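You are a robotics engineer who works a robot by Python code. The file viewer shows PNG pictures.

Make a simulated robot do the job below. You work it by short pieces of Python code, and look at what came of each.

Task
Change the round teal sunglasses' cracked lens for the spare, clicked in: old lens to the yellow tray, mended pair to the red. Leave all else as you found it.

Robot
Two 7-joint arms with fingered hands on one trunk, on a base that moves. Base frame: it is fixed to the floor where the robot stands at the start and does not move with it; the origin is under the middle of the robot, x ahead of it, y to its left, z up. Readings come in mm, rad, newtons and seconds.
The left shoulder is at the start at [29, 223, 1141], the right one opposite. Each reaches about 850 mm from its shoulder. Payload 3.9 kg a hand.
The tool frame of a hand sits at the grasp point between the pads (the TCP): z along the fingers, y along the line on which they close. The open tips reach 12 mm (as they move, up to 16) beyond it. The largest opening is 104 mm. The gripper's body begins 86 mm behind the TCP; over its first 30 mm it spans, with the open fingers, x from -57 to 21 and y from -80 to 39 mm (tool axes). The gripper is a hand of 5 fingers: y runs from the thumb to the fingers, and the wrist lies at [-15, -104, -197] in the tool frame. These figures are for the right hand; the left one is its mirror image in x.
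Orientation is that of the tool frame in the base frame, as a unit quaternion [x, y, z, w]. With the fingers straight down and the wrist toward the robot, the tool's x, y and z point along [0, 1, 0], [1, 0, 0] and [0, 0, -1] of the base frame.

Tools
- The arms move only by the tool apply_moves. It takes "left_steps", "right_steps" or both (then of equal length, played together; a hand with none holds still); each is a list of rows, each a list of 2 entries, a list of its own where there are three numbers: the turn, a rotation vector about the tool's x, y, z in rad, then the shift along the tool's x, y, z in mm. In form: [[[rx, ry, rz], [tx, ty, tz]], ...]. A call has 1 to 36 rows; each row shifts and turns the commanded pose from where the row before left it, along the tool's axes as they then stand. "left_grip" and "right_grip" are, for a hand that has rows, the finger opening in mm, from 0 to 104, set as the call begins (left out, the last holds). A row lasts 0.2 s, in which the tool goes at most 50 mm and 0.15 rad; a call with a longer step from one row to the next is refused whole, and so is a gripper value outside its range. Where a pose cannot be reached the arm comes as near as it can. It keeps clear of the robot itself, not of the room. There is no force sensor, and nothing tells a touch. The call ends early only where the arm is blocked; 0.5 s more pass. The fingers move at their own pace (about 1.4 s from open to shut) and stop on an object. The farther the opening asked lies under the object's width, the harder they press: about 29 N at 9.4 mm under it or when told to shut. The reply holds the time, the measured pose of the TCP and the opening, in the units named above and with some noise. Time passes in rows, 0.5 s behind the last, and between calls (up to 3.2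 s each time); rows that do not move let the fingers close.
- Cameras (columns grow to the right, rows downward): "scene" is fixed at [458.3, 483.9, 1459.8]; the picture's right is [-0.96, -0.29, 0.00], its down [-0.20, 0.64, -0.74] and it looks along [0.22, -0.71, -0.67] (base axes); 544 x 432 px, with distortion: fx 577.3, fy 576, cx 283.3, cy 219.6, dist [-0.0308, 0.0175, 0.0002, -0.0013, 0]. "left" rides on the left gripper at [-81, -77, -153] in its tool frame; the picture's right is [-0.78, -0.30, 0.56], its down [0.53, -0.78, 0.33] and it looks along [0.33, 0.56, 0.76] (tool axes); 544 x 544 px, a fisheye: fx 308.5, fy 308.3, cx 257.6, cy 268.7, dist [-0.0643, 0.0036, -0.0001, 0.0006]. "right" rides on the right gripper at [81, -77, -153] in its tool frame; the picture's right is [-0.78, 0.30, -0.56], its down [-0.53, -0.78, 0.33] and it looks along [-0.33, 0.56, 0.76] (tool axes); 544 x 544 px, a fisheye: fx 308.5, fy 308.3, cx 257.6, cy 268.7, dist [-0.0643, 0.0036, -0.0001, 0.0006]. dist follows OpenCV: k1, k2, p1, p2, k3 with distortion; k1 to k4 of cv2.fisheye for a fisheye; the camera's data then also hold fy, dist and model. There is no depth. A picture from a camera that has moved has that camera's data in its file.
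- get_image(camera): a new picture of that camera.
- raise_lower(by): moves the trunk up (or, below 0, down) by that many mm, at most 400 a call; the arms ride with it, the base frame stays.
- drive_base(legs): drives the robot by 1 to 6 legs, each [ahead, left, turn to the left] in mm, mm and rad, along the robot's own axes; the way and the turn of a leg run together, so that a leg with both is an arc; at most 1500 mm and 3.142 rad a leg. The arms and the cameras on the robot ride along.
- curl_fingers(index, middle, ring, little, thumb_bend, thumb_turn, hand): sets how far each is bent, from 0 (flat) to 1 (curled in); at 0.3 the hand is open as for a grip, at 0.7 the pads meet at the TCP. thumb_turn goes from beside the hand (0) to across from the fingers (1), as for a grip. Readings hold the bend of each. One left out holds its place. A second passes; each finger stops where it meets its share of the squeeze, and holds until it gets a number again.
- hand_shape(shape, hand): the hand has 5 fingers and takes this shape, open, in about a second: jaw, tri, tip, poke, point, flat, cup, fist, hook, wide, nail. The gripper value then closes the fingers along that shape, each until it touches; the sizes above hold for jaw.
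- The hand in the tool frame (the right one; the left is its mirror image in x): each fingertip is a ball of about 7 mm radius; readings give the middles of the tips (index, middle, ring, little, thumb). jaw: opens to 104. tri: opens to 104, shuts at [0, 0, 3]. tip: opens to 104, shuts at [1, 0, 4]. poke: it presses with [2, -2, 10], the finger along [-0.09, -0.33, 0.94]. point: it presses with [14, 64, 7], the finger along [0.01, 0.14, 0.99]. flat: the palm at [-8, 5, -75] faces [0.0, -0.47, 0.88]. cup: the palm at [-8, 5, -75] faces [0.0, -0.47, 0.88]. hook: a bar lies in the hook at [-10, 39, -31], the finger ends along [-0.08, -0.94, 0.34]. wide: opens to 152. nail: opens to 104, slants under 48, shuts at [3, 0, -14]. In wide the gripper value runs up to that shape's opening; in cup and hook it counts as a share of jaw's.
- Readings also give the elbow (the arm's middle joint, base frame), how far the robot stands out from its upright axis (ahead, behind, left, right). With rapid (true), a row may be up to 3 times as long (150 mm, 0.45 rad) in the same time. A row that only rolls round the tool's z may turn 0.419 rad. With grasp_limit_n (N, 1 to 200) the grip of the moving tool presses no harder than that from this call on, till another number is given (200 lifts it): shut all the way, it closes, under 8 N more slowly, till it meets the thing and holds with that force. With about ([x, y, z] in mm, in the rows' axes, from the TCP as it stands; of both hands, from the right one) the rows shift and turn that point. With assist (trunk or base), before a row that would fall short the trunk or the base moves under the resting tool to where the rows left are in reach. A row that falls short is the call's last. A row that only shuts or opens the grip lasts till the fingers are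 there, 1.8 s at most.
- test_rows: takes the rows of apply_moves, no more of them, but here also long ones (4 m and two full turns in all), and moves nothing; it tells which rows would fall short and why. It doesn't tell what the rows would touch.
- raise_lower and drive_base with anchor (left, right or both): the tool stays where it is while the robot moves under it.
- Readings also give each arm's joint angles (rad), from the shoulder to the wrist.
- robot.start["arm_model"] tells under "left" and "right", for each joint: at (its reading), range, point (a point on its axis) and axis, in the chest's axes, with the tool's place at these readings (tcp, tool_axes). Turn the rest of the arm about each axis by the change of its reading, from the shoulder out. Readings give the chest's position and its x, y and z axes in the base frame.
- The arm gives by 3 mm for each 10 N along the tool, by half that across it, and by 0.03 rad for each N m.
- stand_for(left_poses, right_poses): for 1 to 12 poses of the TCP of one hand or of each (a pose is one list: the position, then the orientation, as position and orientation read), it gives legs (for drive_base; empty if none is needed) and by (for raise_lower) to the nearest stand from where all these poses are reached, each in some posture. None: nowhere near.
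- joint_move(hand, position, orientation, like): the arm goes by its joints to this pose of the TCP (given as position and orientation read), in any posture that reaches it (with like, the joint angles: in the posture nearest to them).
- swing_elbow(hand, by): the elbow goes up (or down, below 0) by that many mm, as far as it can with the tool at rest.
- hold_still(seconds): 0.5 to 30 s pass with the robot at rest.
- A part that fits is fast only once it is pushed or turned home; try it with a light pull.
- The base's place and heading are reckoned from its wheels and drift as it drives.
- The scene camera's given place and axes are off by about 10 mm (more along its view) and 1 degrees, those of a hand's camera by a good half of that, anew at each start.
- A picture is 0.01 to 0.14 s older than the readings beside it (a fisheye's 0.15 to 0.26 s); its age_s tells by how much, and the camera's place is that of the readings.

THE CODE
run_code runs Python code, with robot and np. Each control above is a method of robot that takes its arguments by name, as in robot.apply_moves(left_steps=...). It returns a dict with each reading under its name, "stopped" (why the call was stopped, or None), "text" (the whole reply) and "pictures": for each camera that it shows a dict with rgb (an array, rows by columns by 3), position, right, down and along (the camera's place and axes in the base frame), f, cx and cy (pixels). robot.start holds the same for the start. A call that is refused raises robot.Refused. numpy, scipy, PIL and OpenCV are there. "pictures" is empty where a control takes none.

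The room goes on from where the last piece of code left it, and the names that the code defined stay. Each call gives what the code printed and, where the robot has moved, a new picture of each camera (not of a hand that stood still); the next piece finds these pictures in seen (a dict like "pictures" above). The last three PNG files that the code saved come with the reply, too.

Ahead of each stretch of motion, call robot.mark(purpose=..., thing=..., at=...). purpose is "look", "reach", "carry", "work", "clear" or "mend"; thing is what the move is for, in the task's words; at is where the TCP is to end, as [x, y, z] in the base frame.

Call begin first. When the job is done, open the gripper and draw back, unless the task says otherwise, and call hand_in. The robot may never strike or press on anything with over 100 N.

Request:
begin()

```text
The code runs in /workdir/runs/start0.
t: 0.0
left_position: [566.0, 240.4, 990.1]
left_orientation: [0.707, 0.707, -0.001, -0.001]
left_opening: 103.6
left_shape: jaw
left_bend: [0.3, 0.3, 0.3, 0.3, 0.3, 0.97]
left_fingertips: [[-6.0, 57.6, 3.2], [10.6, 58.4, 3.9], [27.7, 60.0, -0.5], [43.1, 56.9, -18.9], [-0.2, -59.4, 2.4]]
left_joint angles: [0.939, 0.333, -0.213, 1.751, 0.387, -1.892, 0.272]
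left_elbow: [282.0, 326.4, 956.1]
right_position: [516.2, -228.6, 999.9]
right_orientation: [0.708, 0.707, 0.0, -0.001]
right_opening: 103.5
right_shape: jaw
right_bend: [0.3, 0.3, 0.3, 0.3, 0.3, 0.97]
right_fingertips: [[5.4, 58.4, 2.7], [-10.1, 59.1, 4.6], [-27.9, 59.0, 0.3], [-43.1, 57.4, -18.6], [0.0, -59.7, 2.5]]
right_joint angles: [0.902, 0.394, -0.246, 1.957, 0.473, -2.011, 0.401]
right_elbow: [267.7, -347.3, 952.8]
trunk travel left (down, up): [-258.0, 133.0]
robot x, y, heading: [-0.6, -0.8, 0.003]
stands out: [642.0, 389.0, 393.0, 415.0]
chest position: [-9.3, -0.1, 1143.1]
chest axes: [[0.9978, 0.0, -0.0669], [0.0, 1.0, 0.0], [0.0669, 0.0, 0.9978]]
at 0 s; pictures: scene, right, left
```

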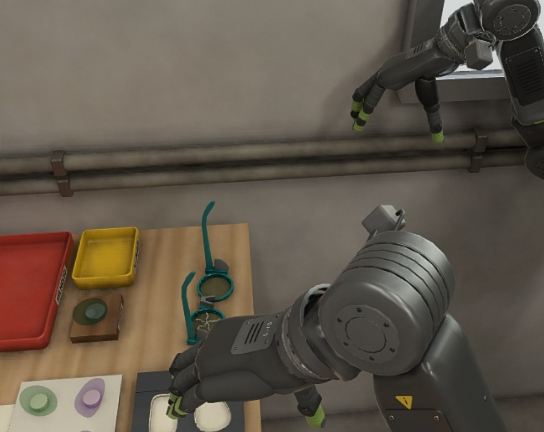

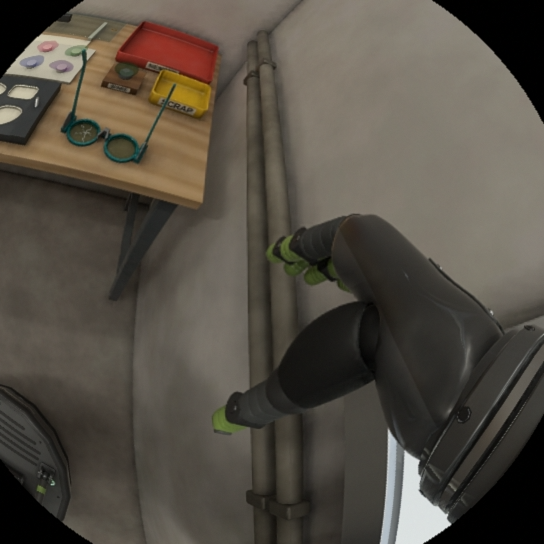

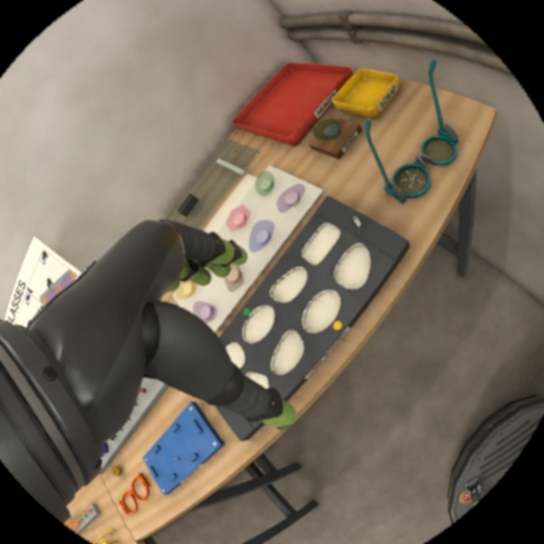

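```python
import cv2, json
from PIL import Image
S=robot.start
print(S.keys())
for k,v in S['pictures'].items():
    print(k,{a:(b if a!='rgb' else b.shape) for a,b in v.items()})
print(json.dumps(S['arm_model'],default=str))
def crop(p,box,s,name):
    im=Image.fromarray(p['rgb']).crop(box)
    im=im.resize((int(im.width*s),int(im.height*s)),Image.BICUBIC); im.save(name)
P=S['pictures']
crop(P['scene'],(40,190,280,380),4.5,'a.png')
crop(P['right'],(20,10,240,190),5,'b.png')
crop(P['left'],(290,45,500,230),5,'c.png')
```

```text
dict_keys(['stopped', 'text', 't', 'left_position', 'left_orientation', 'left_opening', 'left_shape', 'left_bend', 'left_fingertips', 'left_joint angles', 'left_elbow', 'right_position', 'right_orientation', 'right_opening', 'right_shape', 'right_bend', 'right_fingertips', 'right_joint angles', 'right_elbow', 'trunk travel left (down, up)', 'robot x, y, heading', 'stands out', 'chest position', 'chest axes', 'pictures', 'arm_model'])
scene {'position': array([ 458.3,  483.9, 1459.8]), 'right': array([-0.9563, -0.2924,  0.    ]), 'down': array([-0.1962,  0.6418, -0.7413]), 'along': array([ 0.2168, -0.7089, -0.6711]), 'f': 577.3, 'cx': 283.3, 'cy': 219.6, 'fy': 576.0, 'dist': array([-0.0308,  0.0175,  0.0002, -0.0013,  0.    ]), 'model': 'radial', 'age_s': 0.034, 'rgb': (432, 544, 3)}
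right {'position': array([ 440.6, -147.6, 1152.4]), 'right': array([ 0.2967, -0.7754,  0.5574]), 'down': array([-0.7779, -0.5347, -0.3299]), 'along': array([ 0.5538, -0.3358, -0.762 ]), 'f': 308.5, 'cx': 257.6, 'cy': 268.7, 'fy': 308.3, 'dist': array([-0.0643,  0.0036, -0.0001,  0.0006]), 'model': 'fisheye', 'age_s': 0.22, 'rgb': (544, 544, 3)}
left {'position': array([ 489.5,  158.8, 1142.4]), 'right': array([-0.2962, -0.7755, -0.5575]), 'down': array([-0.7788,  0.534 , -0.3291]), 'along': array([ 0.553 ,  0.3367, -0.7622]), 'f': 308.5, 'cx': 257.6, 'cy': 268.7, 'fy': 308.3, 'dist': array([-0.0643,  0.0036, -0.0001,  0.0006]), 'model': 'fisheye', 'age_s': 0.192, 'rgb': (544, 544, 3)}
{"left": {"at": [0.93899, 0.33318, -0.21363, 1.75109, 0.38799, -1.89194, 0.27297], "range": [[-1.15192, 2.96706], [-0.40143, 2.56563], [-2.56563, 2.56563], [0.03491, 2.51327], [-2.86234, 2.86234], [-2.00713, 2.00713], [-3.00197, 3.00197]], "point": [[37.9, 153.6, 0.5], [37.9, 223.1, 0.5], [113.0, 255.2, -54.2], [300.7, 326.2, -166.9], [364.9, 307.2, -94.2], [464.5, 254.6, 77.8], [500.5, 254.6, 36.2]], "axis": [[0.0, -1.0, 0.0], [0.5891, 0.0, 0.8081], [-0.7636, -0.327, 0.5567], [0.1334, -0.9236, -0.3595], [-0.4845, 0.2557, -0.8366], [-0.2036, -0.963, -0.1765], [-0.6544, -0.0002, 0.7561]], "slides": [false, false, false, false, false, false, false], "tcp": [582.0, 239.6, -111.9], "tool_axes": [[-0.0003, 1.0, 0.0], [0.9977, 0.0003, 0.0676], [0.0676, 0.0, -0.9977]]}, "right": {"at": [0.90199, 0.39532, -0.24574, 1.95669, 0.47386, -2.01097, 0.4009], "range": [[-1.15192, 2.96706], [-0.40143, 2.56563], [-2.56563, 2.56563], [0.03491, 2.51327], [-2.86234, 2.86234], [-2.00713, 2.00713], [-3.00197, 3.00197]], "point": [[37.9, -153.5, 0.5], [37.9, -223.0, 0.5], [109.2, -260.9, -55.6], [288.9, -344.7, -172.4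], [341.4, -316.0, -93.8], [413.6, -243.4, 84.5], [449.6, -243.4, 42.9]], "axis": [[0.0, -1.0, 0.0], [-0.6186, 0.0, -0.7857], [0.7251, -0.3851, -0.5709], [-0.1429, -0.8951, 0.4223], [0.3513, 0.353, 0.8672], [0.295, -0.9208, 0.2553], [0.6542, -0.0001, -0.7563]], "slides": [false, false, false, false, false, false, false], "tcp": [531.1, -228.4, -105.2], "tool_axes": [[0.0002, 1.0, 0.0], [0.9977, -0.0002, 0.0673], [0.0673, 0.0, -0.9977]]}}
at 0 s; pictures: a.png, b.png, c.png
```

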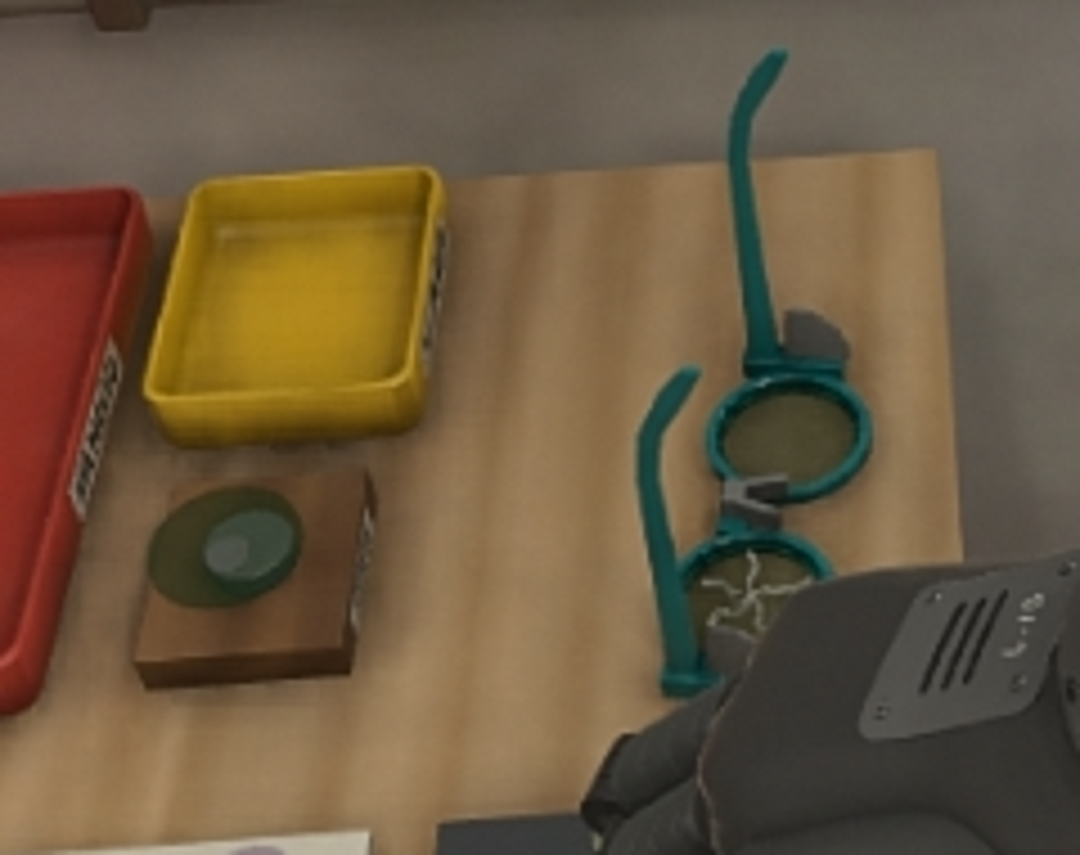

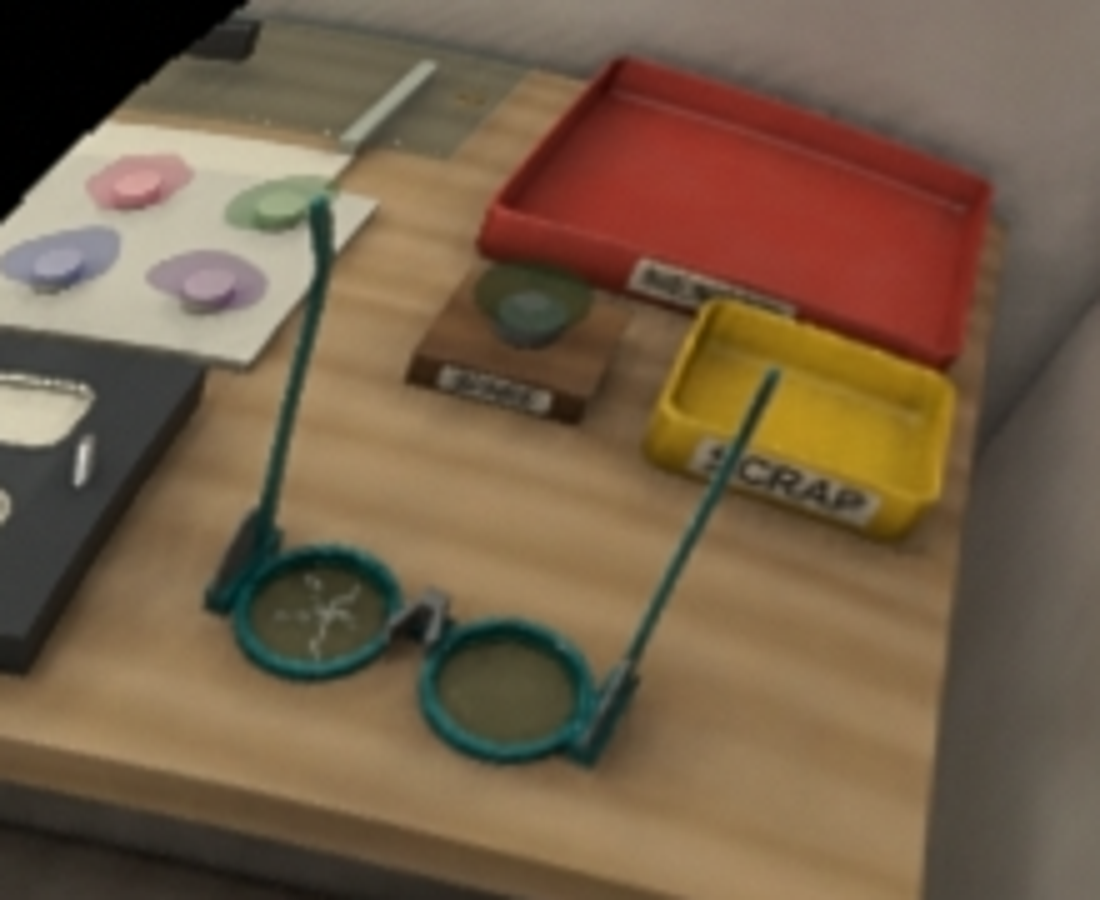

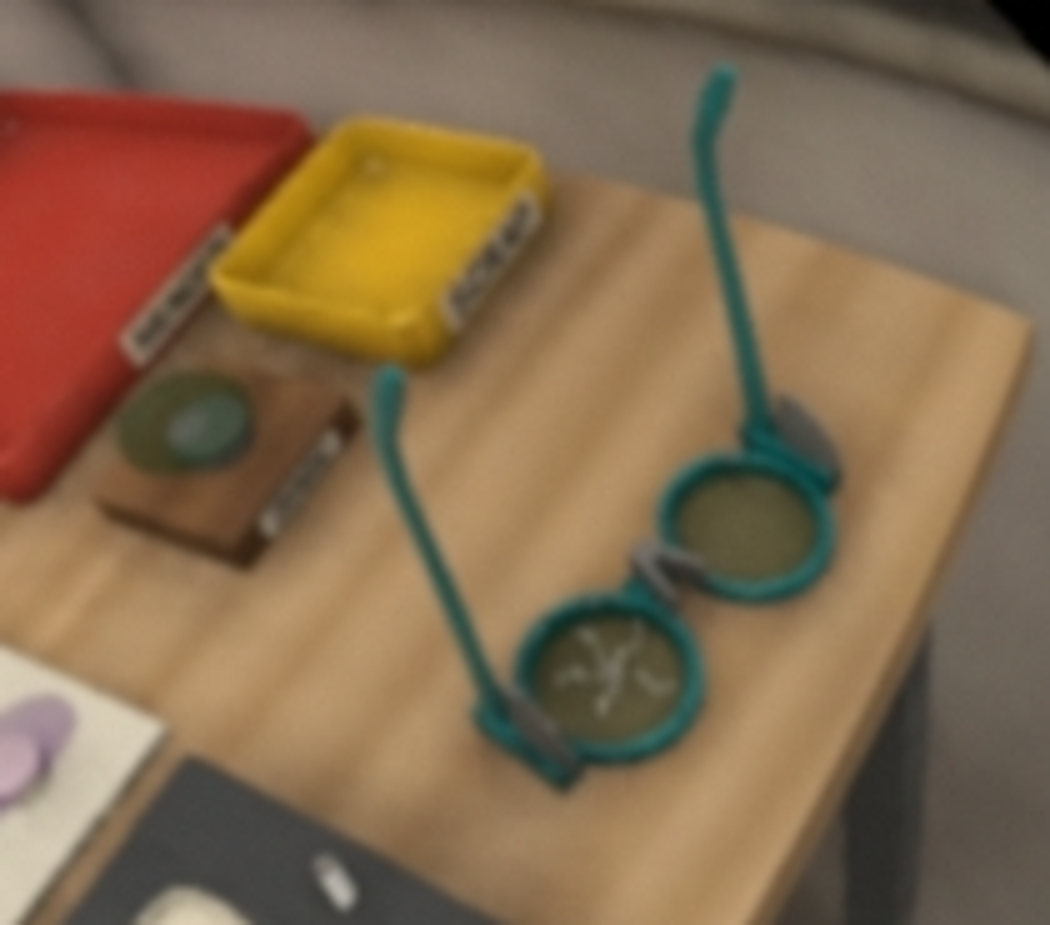

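```python
from scipy.spatial.transform import Rotation as Rot
from scipy.optimize import least_squares
def grab(cam,n=6):
    ps=[]
    for i in range(n):
        r=robot.get_image(camera=cam); ps.append(r['pictures'][cam])
    p=dict(ps[-1]); p['f32']=np.mean([q['rgb'].astype(np.float32) for q in ps],0); p['rgb']=np.clip(p['f32']+0.5,0,255).astype(np.uint8)
    for k in ['position','right','down','along']: p[k]=np.mean([q[k] for q in ps],0)
    p['r']=r
    return p
def Rm(p): 
    M=np.array([p['right'],p['down'],p['along']]); U,_,Vt=np.linalg.svd(M); return U@Vt
def proj(p,X):
    X=np.atleast_2d(np.array(X,float)); c=(X-p['position'])@Rm(p).T
    K=np.array([[p['f'],0,p['cx']],[0,p['fy'],p['cy']],[0,0,1]])
    if p['model']=='fisheye':
        r=np.hypot(c[:,0],c[:,1]); th=np.arctan2(r,c[:,2]); k=p['dist']
        td=th*(1+k[0]*th**2+k[1]*th**4+k[2]*th**6+k[3]*th**8)
        s=td/np.maximum(r,1e-9)
        return np.c_[p['f']*c[:,0]*s+p['cx'],p['fy']*c[:,1]*s+p['cy']]
    u,_=cv2.projectPoints(c,np.zeros(3),np.zeros(3),K,np.array(p['dist'])); return u.reshape(-1,2)
def ray(p,uv):
    K=np.array([[p['f'],0,p['cx']],[0,p['fy'],p['cy']],[0,0,1]])
    uv=np.array(uv,float).reshape(-1,1,2)
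    if p['model']=='fisheye': n=cv2.fisheye.undistortPoints(uv,K,np.array(p['dist']))
    else: n=cv2.undistortPoints(uv,K,np.array(p['dist']))
    n=n.reshape(-1,2); d=np.c_[n,np.ones(len(n))]@Rm(p); d/=np.linalg.norm(d,axis=1)[:,None]
    return d if len(d)>1 else d[0]
def onz(p,uv,z):
    d=np.atleast_2d(ray(p,uv)); X=p['position']+d*((z-p['position'][2])/d[:,2])[:,None]; return X if len(X)>1 else X[0]
def tri(obs):
    A=np.zeros((3,3));b=np.zeros(3)
    for p,uv in obs:
        d=ray(p,uv);M=np.eye(3)-np.outer(d,d);A+=M;b+=M@p['position']
    X=np.linalg.solve(A,b); return X,[np.round(proj(p,X)[0]-uv,1) for p,uv in obs]
np.set_printoptions(precision=2,suppress=True,linewidth=150)
P0={c:grab(c,8) for c in ['scene','right','left']}
def crop(p,box,s,name,gam=1.0):
    a=p['rgb']
    if gam!=1: a=(255*(a/255.)**gam).astype(np.uint8)
    im=Image.fromarray(a).crop(box)
    im=im.resize((int(im.width*s),int(im.height*s)),Image.LANCZOS); im.save(name)
crop(P0['scene'],(150,250,260,360),9,'a.png',0.75)
crop(P0['right'],(50,100,160,175),10,'b.png',0.75)
crop(P0['left'],(0,200,272,544),3,'c.png',0.8)
print(P0['left']['r']['t'])
```

```text
Traceback (most recent call last):
  File "code2", line 47, in <module>
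    print(P0['left']['r']['t'])
          ~~~~~~~~~~~~~~~^^^^^
KeyError: 't'
at 0 s; pictures: a.png, b.png, c.png
```

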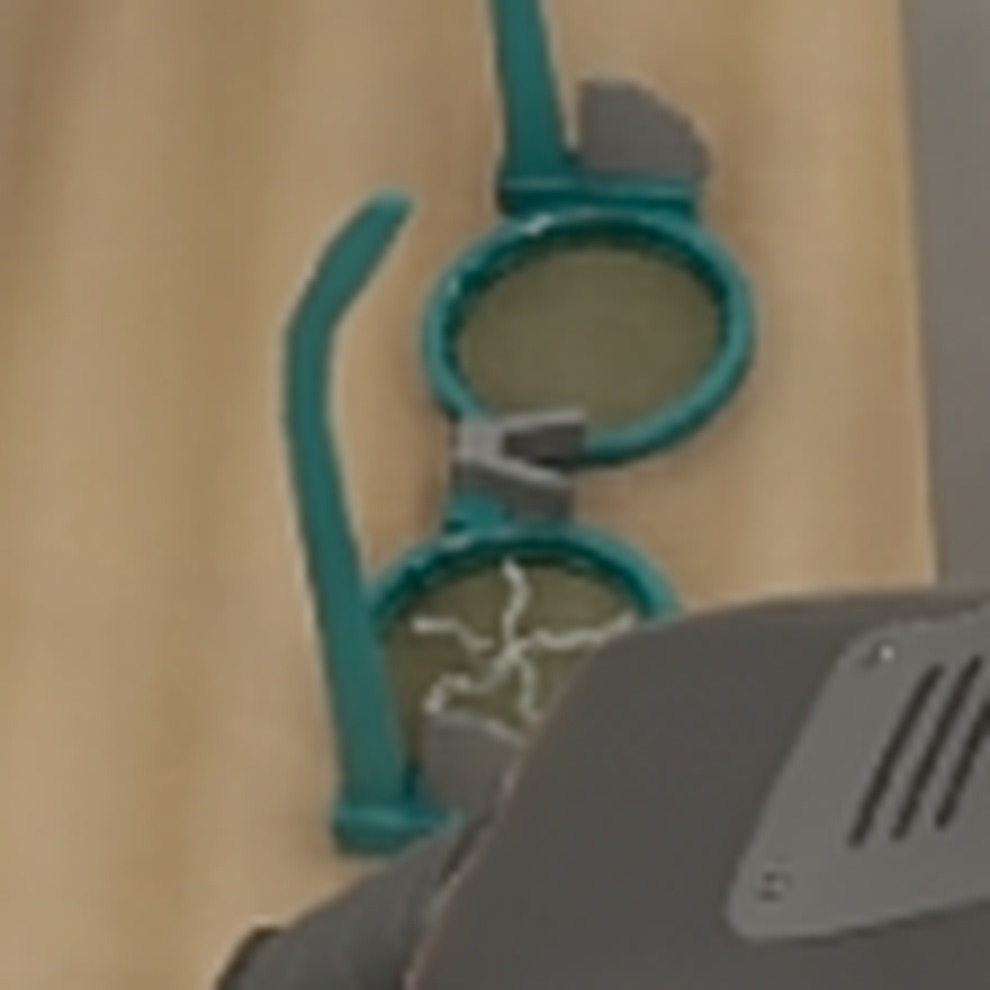

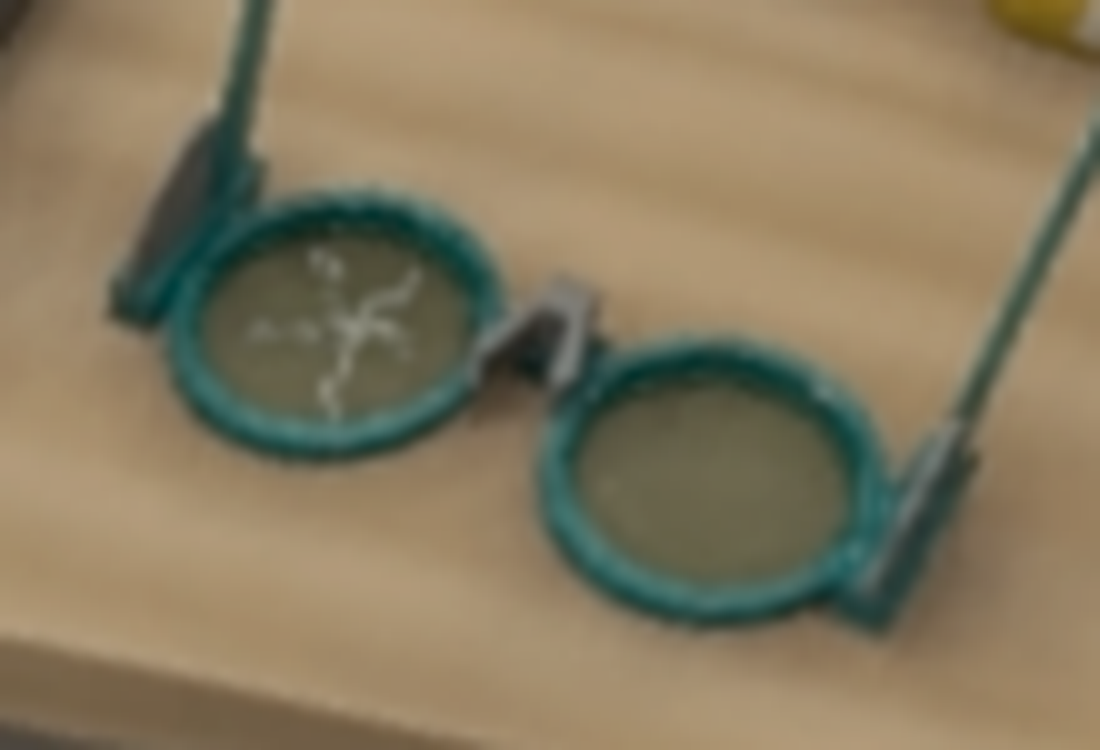

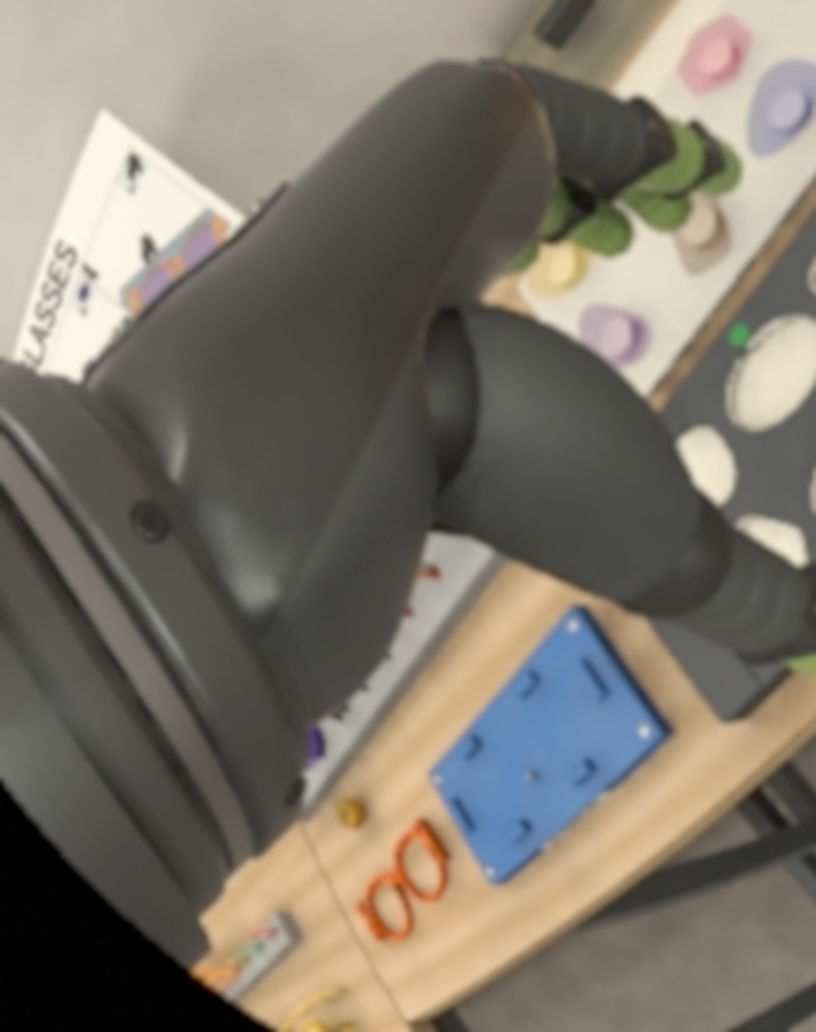

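```python
def A(u,v): return np.array([40+u/4.5-.5,190+v/4.5-.5])
def B(u,v): return np.array([20+u/5-.5,10+v/5-.5])
def C(u,v): return np.array([290+u/5-.5,45+v/5-.5])
s,r_,l=P0['scene'],P0['right'],P0['left']
pts={'crack':[(s,(206.5,321.7)),(r_,(85.3,132.0)),(l,(411.9,178.9))],
'tipL':[(s,A(690,372)),(r_,B(320,203)),(l,C(390,372))],
'tipR':[(s,A(778,54)),(r_,B(774,374)),(l,C(724,72))],
'corner':[(s,A(935,151)),(r_,(202,202)),(l,C(1032,320))],
'lensR':[(s,A(790,440)),(r_,B(507,692)),(l,C(748,528))],
'spare':[(s,A(225,547)),(r_,B(533,295)),(l,C(185,421))],
'blockc':[(s,A(352,652)),(r_,B(415,355)),(l,C(243,545))],
'blockc_low':[(s,A(350,672)),(r_,B(407,383)),(l,C(246,568))],
'nose':[(s,(150+475/9-.5,250+440/9-.5)),(r_,(50+57.2-.5,100+29.5-.5)),(l,C(645,552))],
}
for k,o in pts.items():
    X,e=tri(o); print(k,X,e); print('   ',tri(o[1:])[0],tri(o[:2])[0],tri(o[::2])[0])
crop(P0['scene'],(55,280,135,350),12,'a.png',0.75)
crop(P0['right'],(95,50,160,100),14,'b.png',0.75)
crop(P0['left'],(300,100,370,165),14,'c.png',0.8)
```

```text
crack [713.15  42.4  807.56] [array([-5.2,  5.1]), array([-4.7,  0. ]), array([ 7.3, -6.9])]
    [732.25  48.86 783.05] [710.47  33.78 812.71] [687.72  67.28 851.44]
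tipL [702.58  75.24 948.46] [array([-5.5,  5.2]), array([-4.6, -0.1]), array([ 8.3, -8. ])]
    [718.15  82.18 935.52] [699.91  66.7  951.57] [684.87  90.08 969.16]
tipR [732.58 -54.07 946.62] [array([-6.3,  4.4]), array([-5. ,  0.9]), array([ 6.7, -6.3])]
    [749.92 -52.65 934.28] [726.21 -59.94 953.64] [713.09 -29.95 966.56]
corner [ 732.88 -175.09  800.56] [array([-5.6,  3.6]), array([-4.2,  1.1]), array([ 5.1, -4.4])]
    [ 752.73 -180.78  778.16] [ 725.09 -177.19  812.64] [ 701.12 -120.64  852.81]
lensR [727.29 -22.57 805.3 ] [array([-5.3,  4.5]), array([-4.4,  0.3]), array([ 6.4, -5.9])]
    [746.09 -19.95 782.81] [723.08 -29.55 812.36] [699.18  10.32 851.76]
spare [861.63  90.49 834.61] [array([-4.5,  4.9]), array([-4.2, -0.2]), array([ 5.7, -6.7])]
    [891.49  99.94 810.83] [860.04  81.99 837.97] [838.1  103.99 857.99]
blockc [814.52 103.83 821.13] [array([-4.9,  3.5]), array([-4.7,  0.3]), array([ 5.7, -6.2])]
    [839.97 113.01 798.64] [813.33  95.88 823.79] [792.22 116.87 846.13]
blockc_low [817.4  104.75 808.22] [array([-4.8,  4.8]), array([-4.1, -0.7]), array([ 6.8, -6.2])]
    [846.   115.57 781.18] [815.91  95.79 810.52] [792.72 119.33 838.52]
nose [730.3   13.76 819.69] [array([-5.1,  4.8]), array([-4.4,  0.1]), array([ 6.7, -6.5])]
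    [749.23  18.36 797.61] [726.92   6.01 825.58] [704.52  40.16 860.17]
at 0 s; pictures: a.png, b.png, c.png
```

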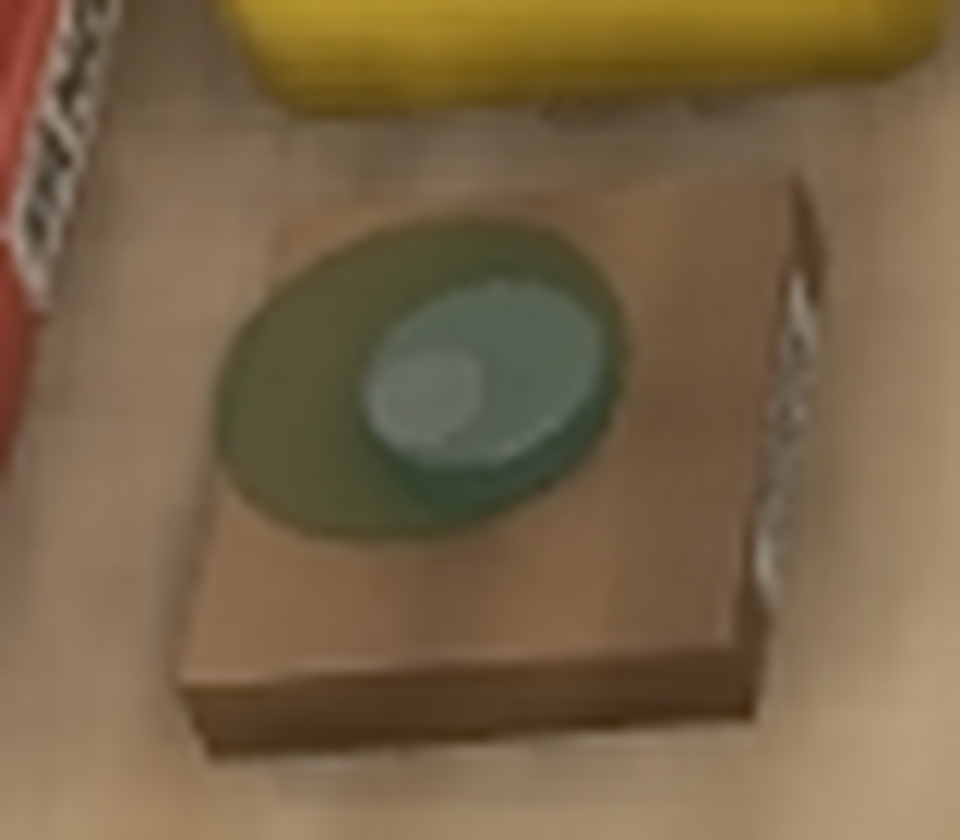

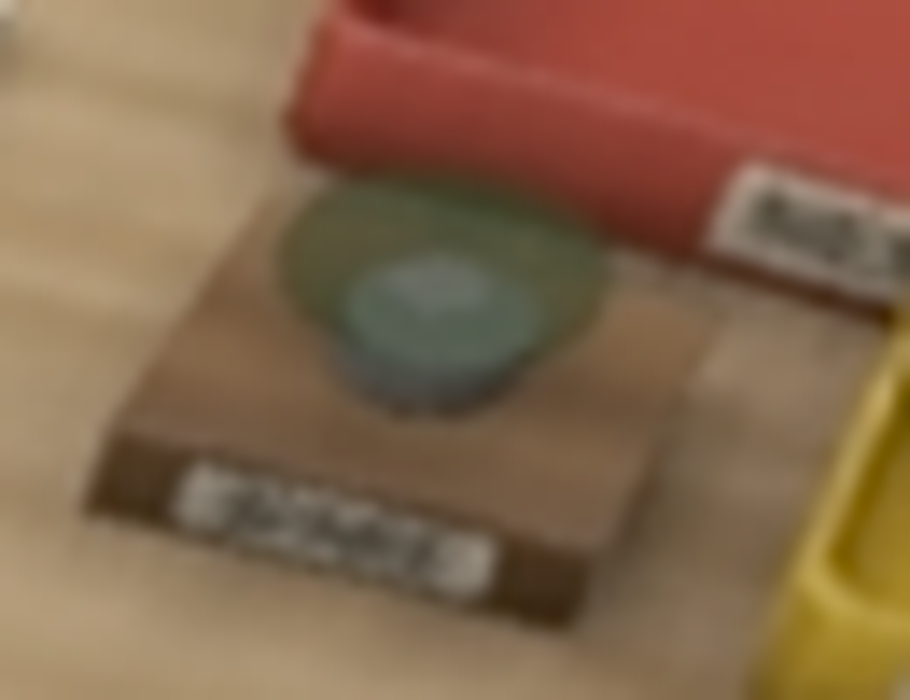

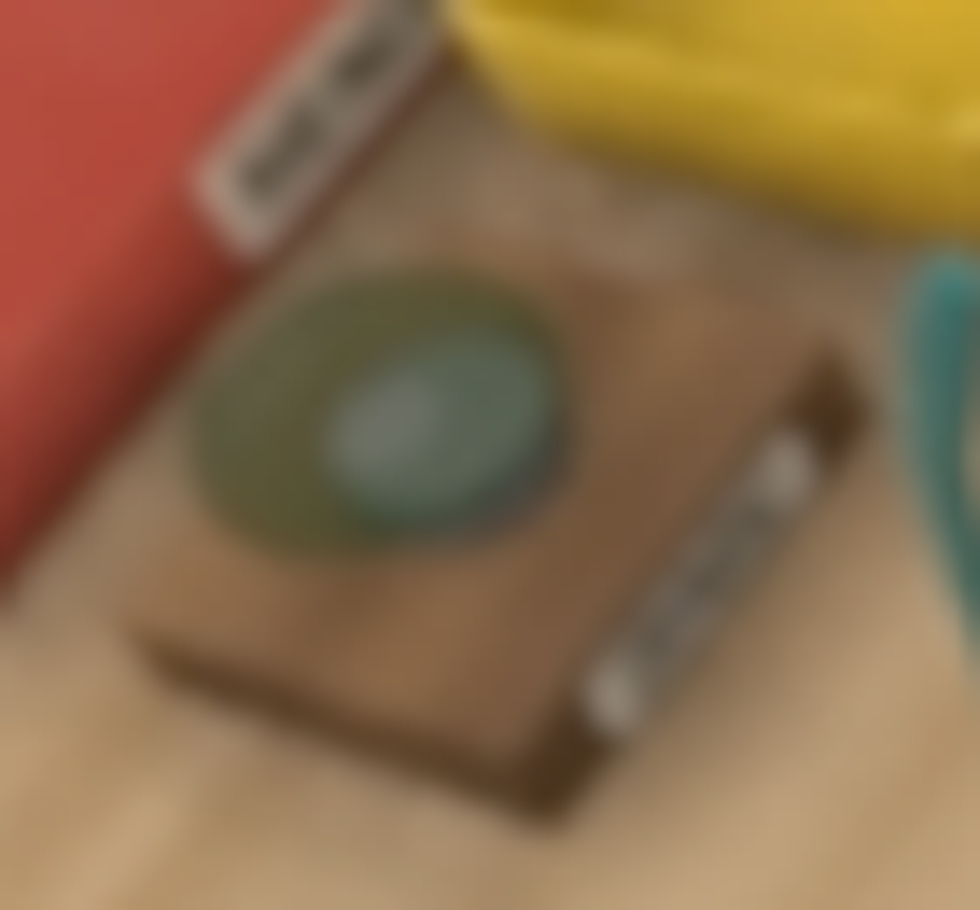

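```python
from PIL import ImageDraw
def pose(r,h): return np.array(r[h+'_position'],float),Rot.from_quat(r[h+'_orientation']).as_matrix()
def tips(r,h):
    p,R=pose(r,h); return p+np.array(r[h+'_fingertips'])@R.T
def cropim(p,box,s,gam=0.8,pts=None,grid=0):
    a=p.get('f32',p['rgb']); a=(255*(np.clip(a,0,255)/255.)**gam).astype(np.uint8)
    im=Image.fromarray(a).crop(box); im=im.resize((int(im.width*s),int(im.height*s)),Image.LANCZOS)
    d=ImageDraw.Draw(im)
    if grid:
        for u in range((box[0]//grid+1)*grid,box[2],grid):
            x=(u+.5-box[0])*s; d.line([x,0,x,8],fill='yellow'); d.text((x+2,8),str(u),fill='yellow')
        for v in range((box[1]//grid+1)*grid,box[3],grid):
            y=(v+.5-box[1])*s; d.line([0,y,8,y],fill='yellow'); d.text((10,y-5),str(v),fill='yellow')
    if pts is not None:
        for u in np.atleast_2d(pts):
            x,y=(u[0]+.5-box[0])*s,(u[1]+.5-box[1])*s; d.ellipse([x-2,y-2,x+2,y+2],fill='red')
    return im
def side(ims,name):
    W=sum(i.width for i in ims);H=max(i.height for i in ims); o=Image.new('RGB',(W,H));x=0
    for i in ims:o.paste(i,(x,0));x+=i.width
    o.save(name)
TR,TL=tips(S,'right'),tips(S,'left')
print(proj(s,TR),proj(s,TL),proj(r_,TR),proj(l,TL),sep='\n')
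side([cropim(s,(340,80,460,160),6,pts=proj(s,TR),grid=10),cropim(s,(155,370,205,432),6,pts=proj(s,TL),grid=10),cropim(s,(290,390,340,432),6,pts=proj(s,TL),grid=10)],'a.png')
side([cropim(r_,(255,220,355,300),7,pts=proj(r_,TR),grid=10),cropim(r_,(200,390,260,445),7,pts=proj(r_,TR),grid=10)],'b.png')
side([cropim(l,(160,220,260,300),7,pts=proj(l,TL),grid=10),cropim(l,(250,385,310,440),7,pts=proj(l,TL),grid=10)],'c.png')
```

```text
[[349.08 127.74]
 [350.75 123.24]
 [353.53 114.6 ]
 [357.7   98.64]
 [431.55 139.19]]
[[190.81 390.93]
 [182.64 406.7 ]
 [172.28 420.48]
 [164.88 426.65]
 [312.05 430.74]]
[[274.4  250.97]
 [289.06 263.01]
 [310.1  274.1 ]
 [341.59 278.58]
 [223.52 416.55]]
[[241.29 250.63]
 [224.43 262.76]
 [203.53 271.47]
 [172.7  277.79]
 [289.98 414.66]]
at 0 s; pictures: a.png, b.png, c.png
```

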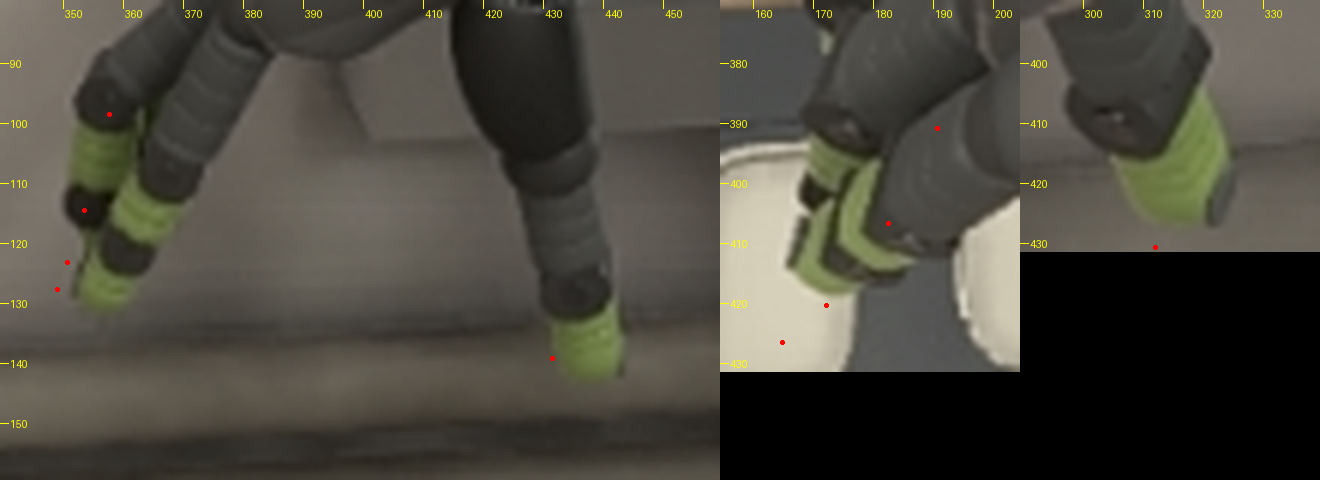

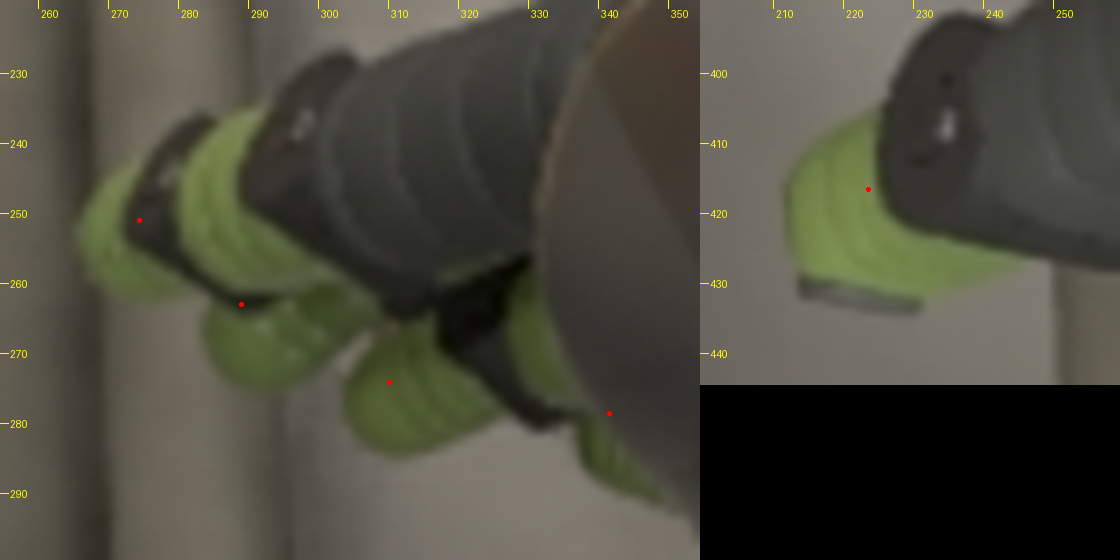

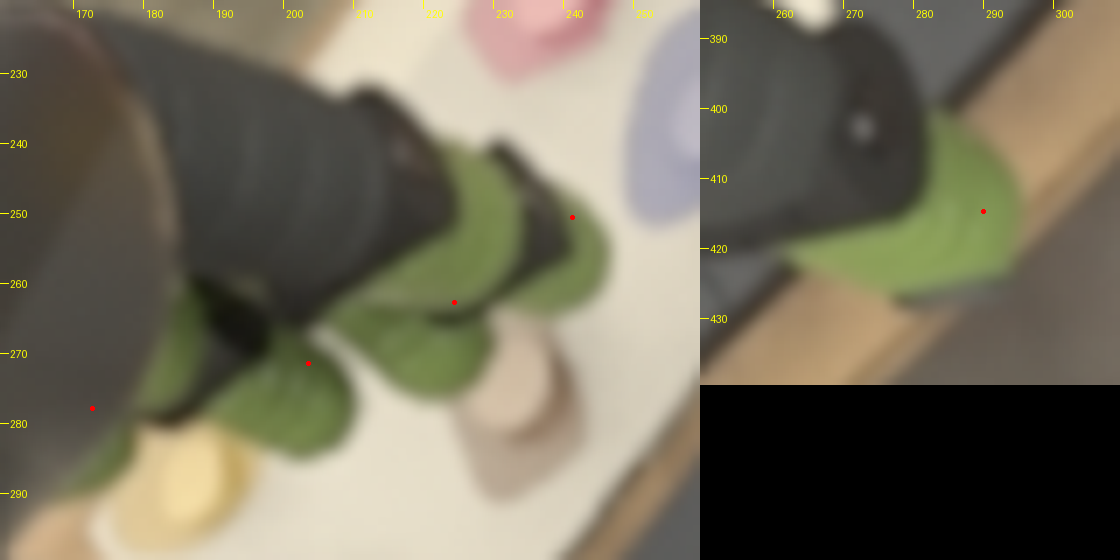

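```python
cropim(s,(0,140,270,432),4,grid=10).save('a.png')
cropim(r_,(0,10,290,220),4.5,grid=10).save('b.png')
cropim(l,(210,0,510,280),4,grid=10).save('c.png')
```

```text
at 0 s; pictures: a.png, b.png, c.png
```

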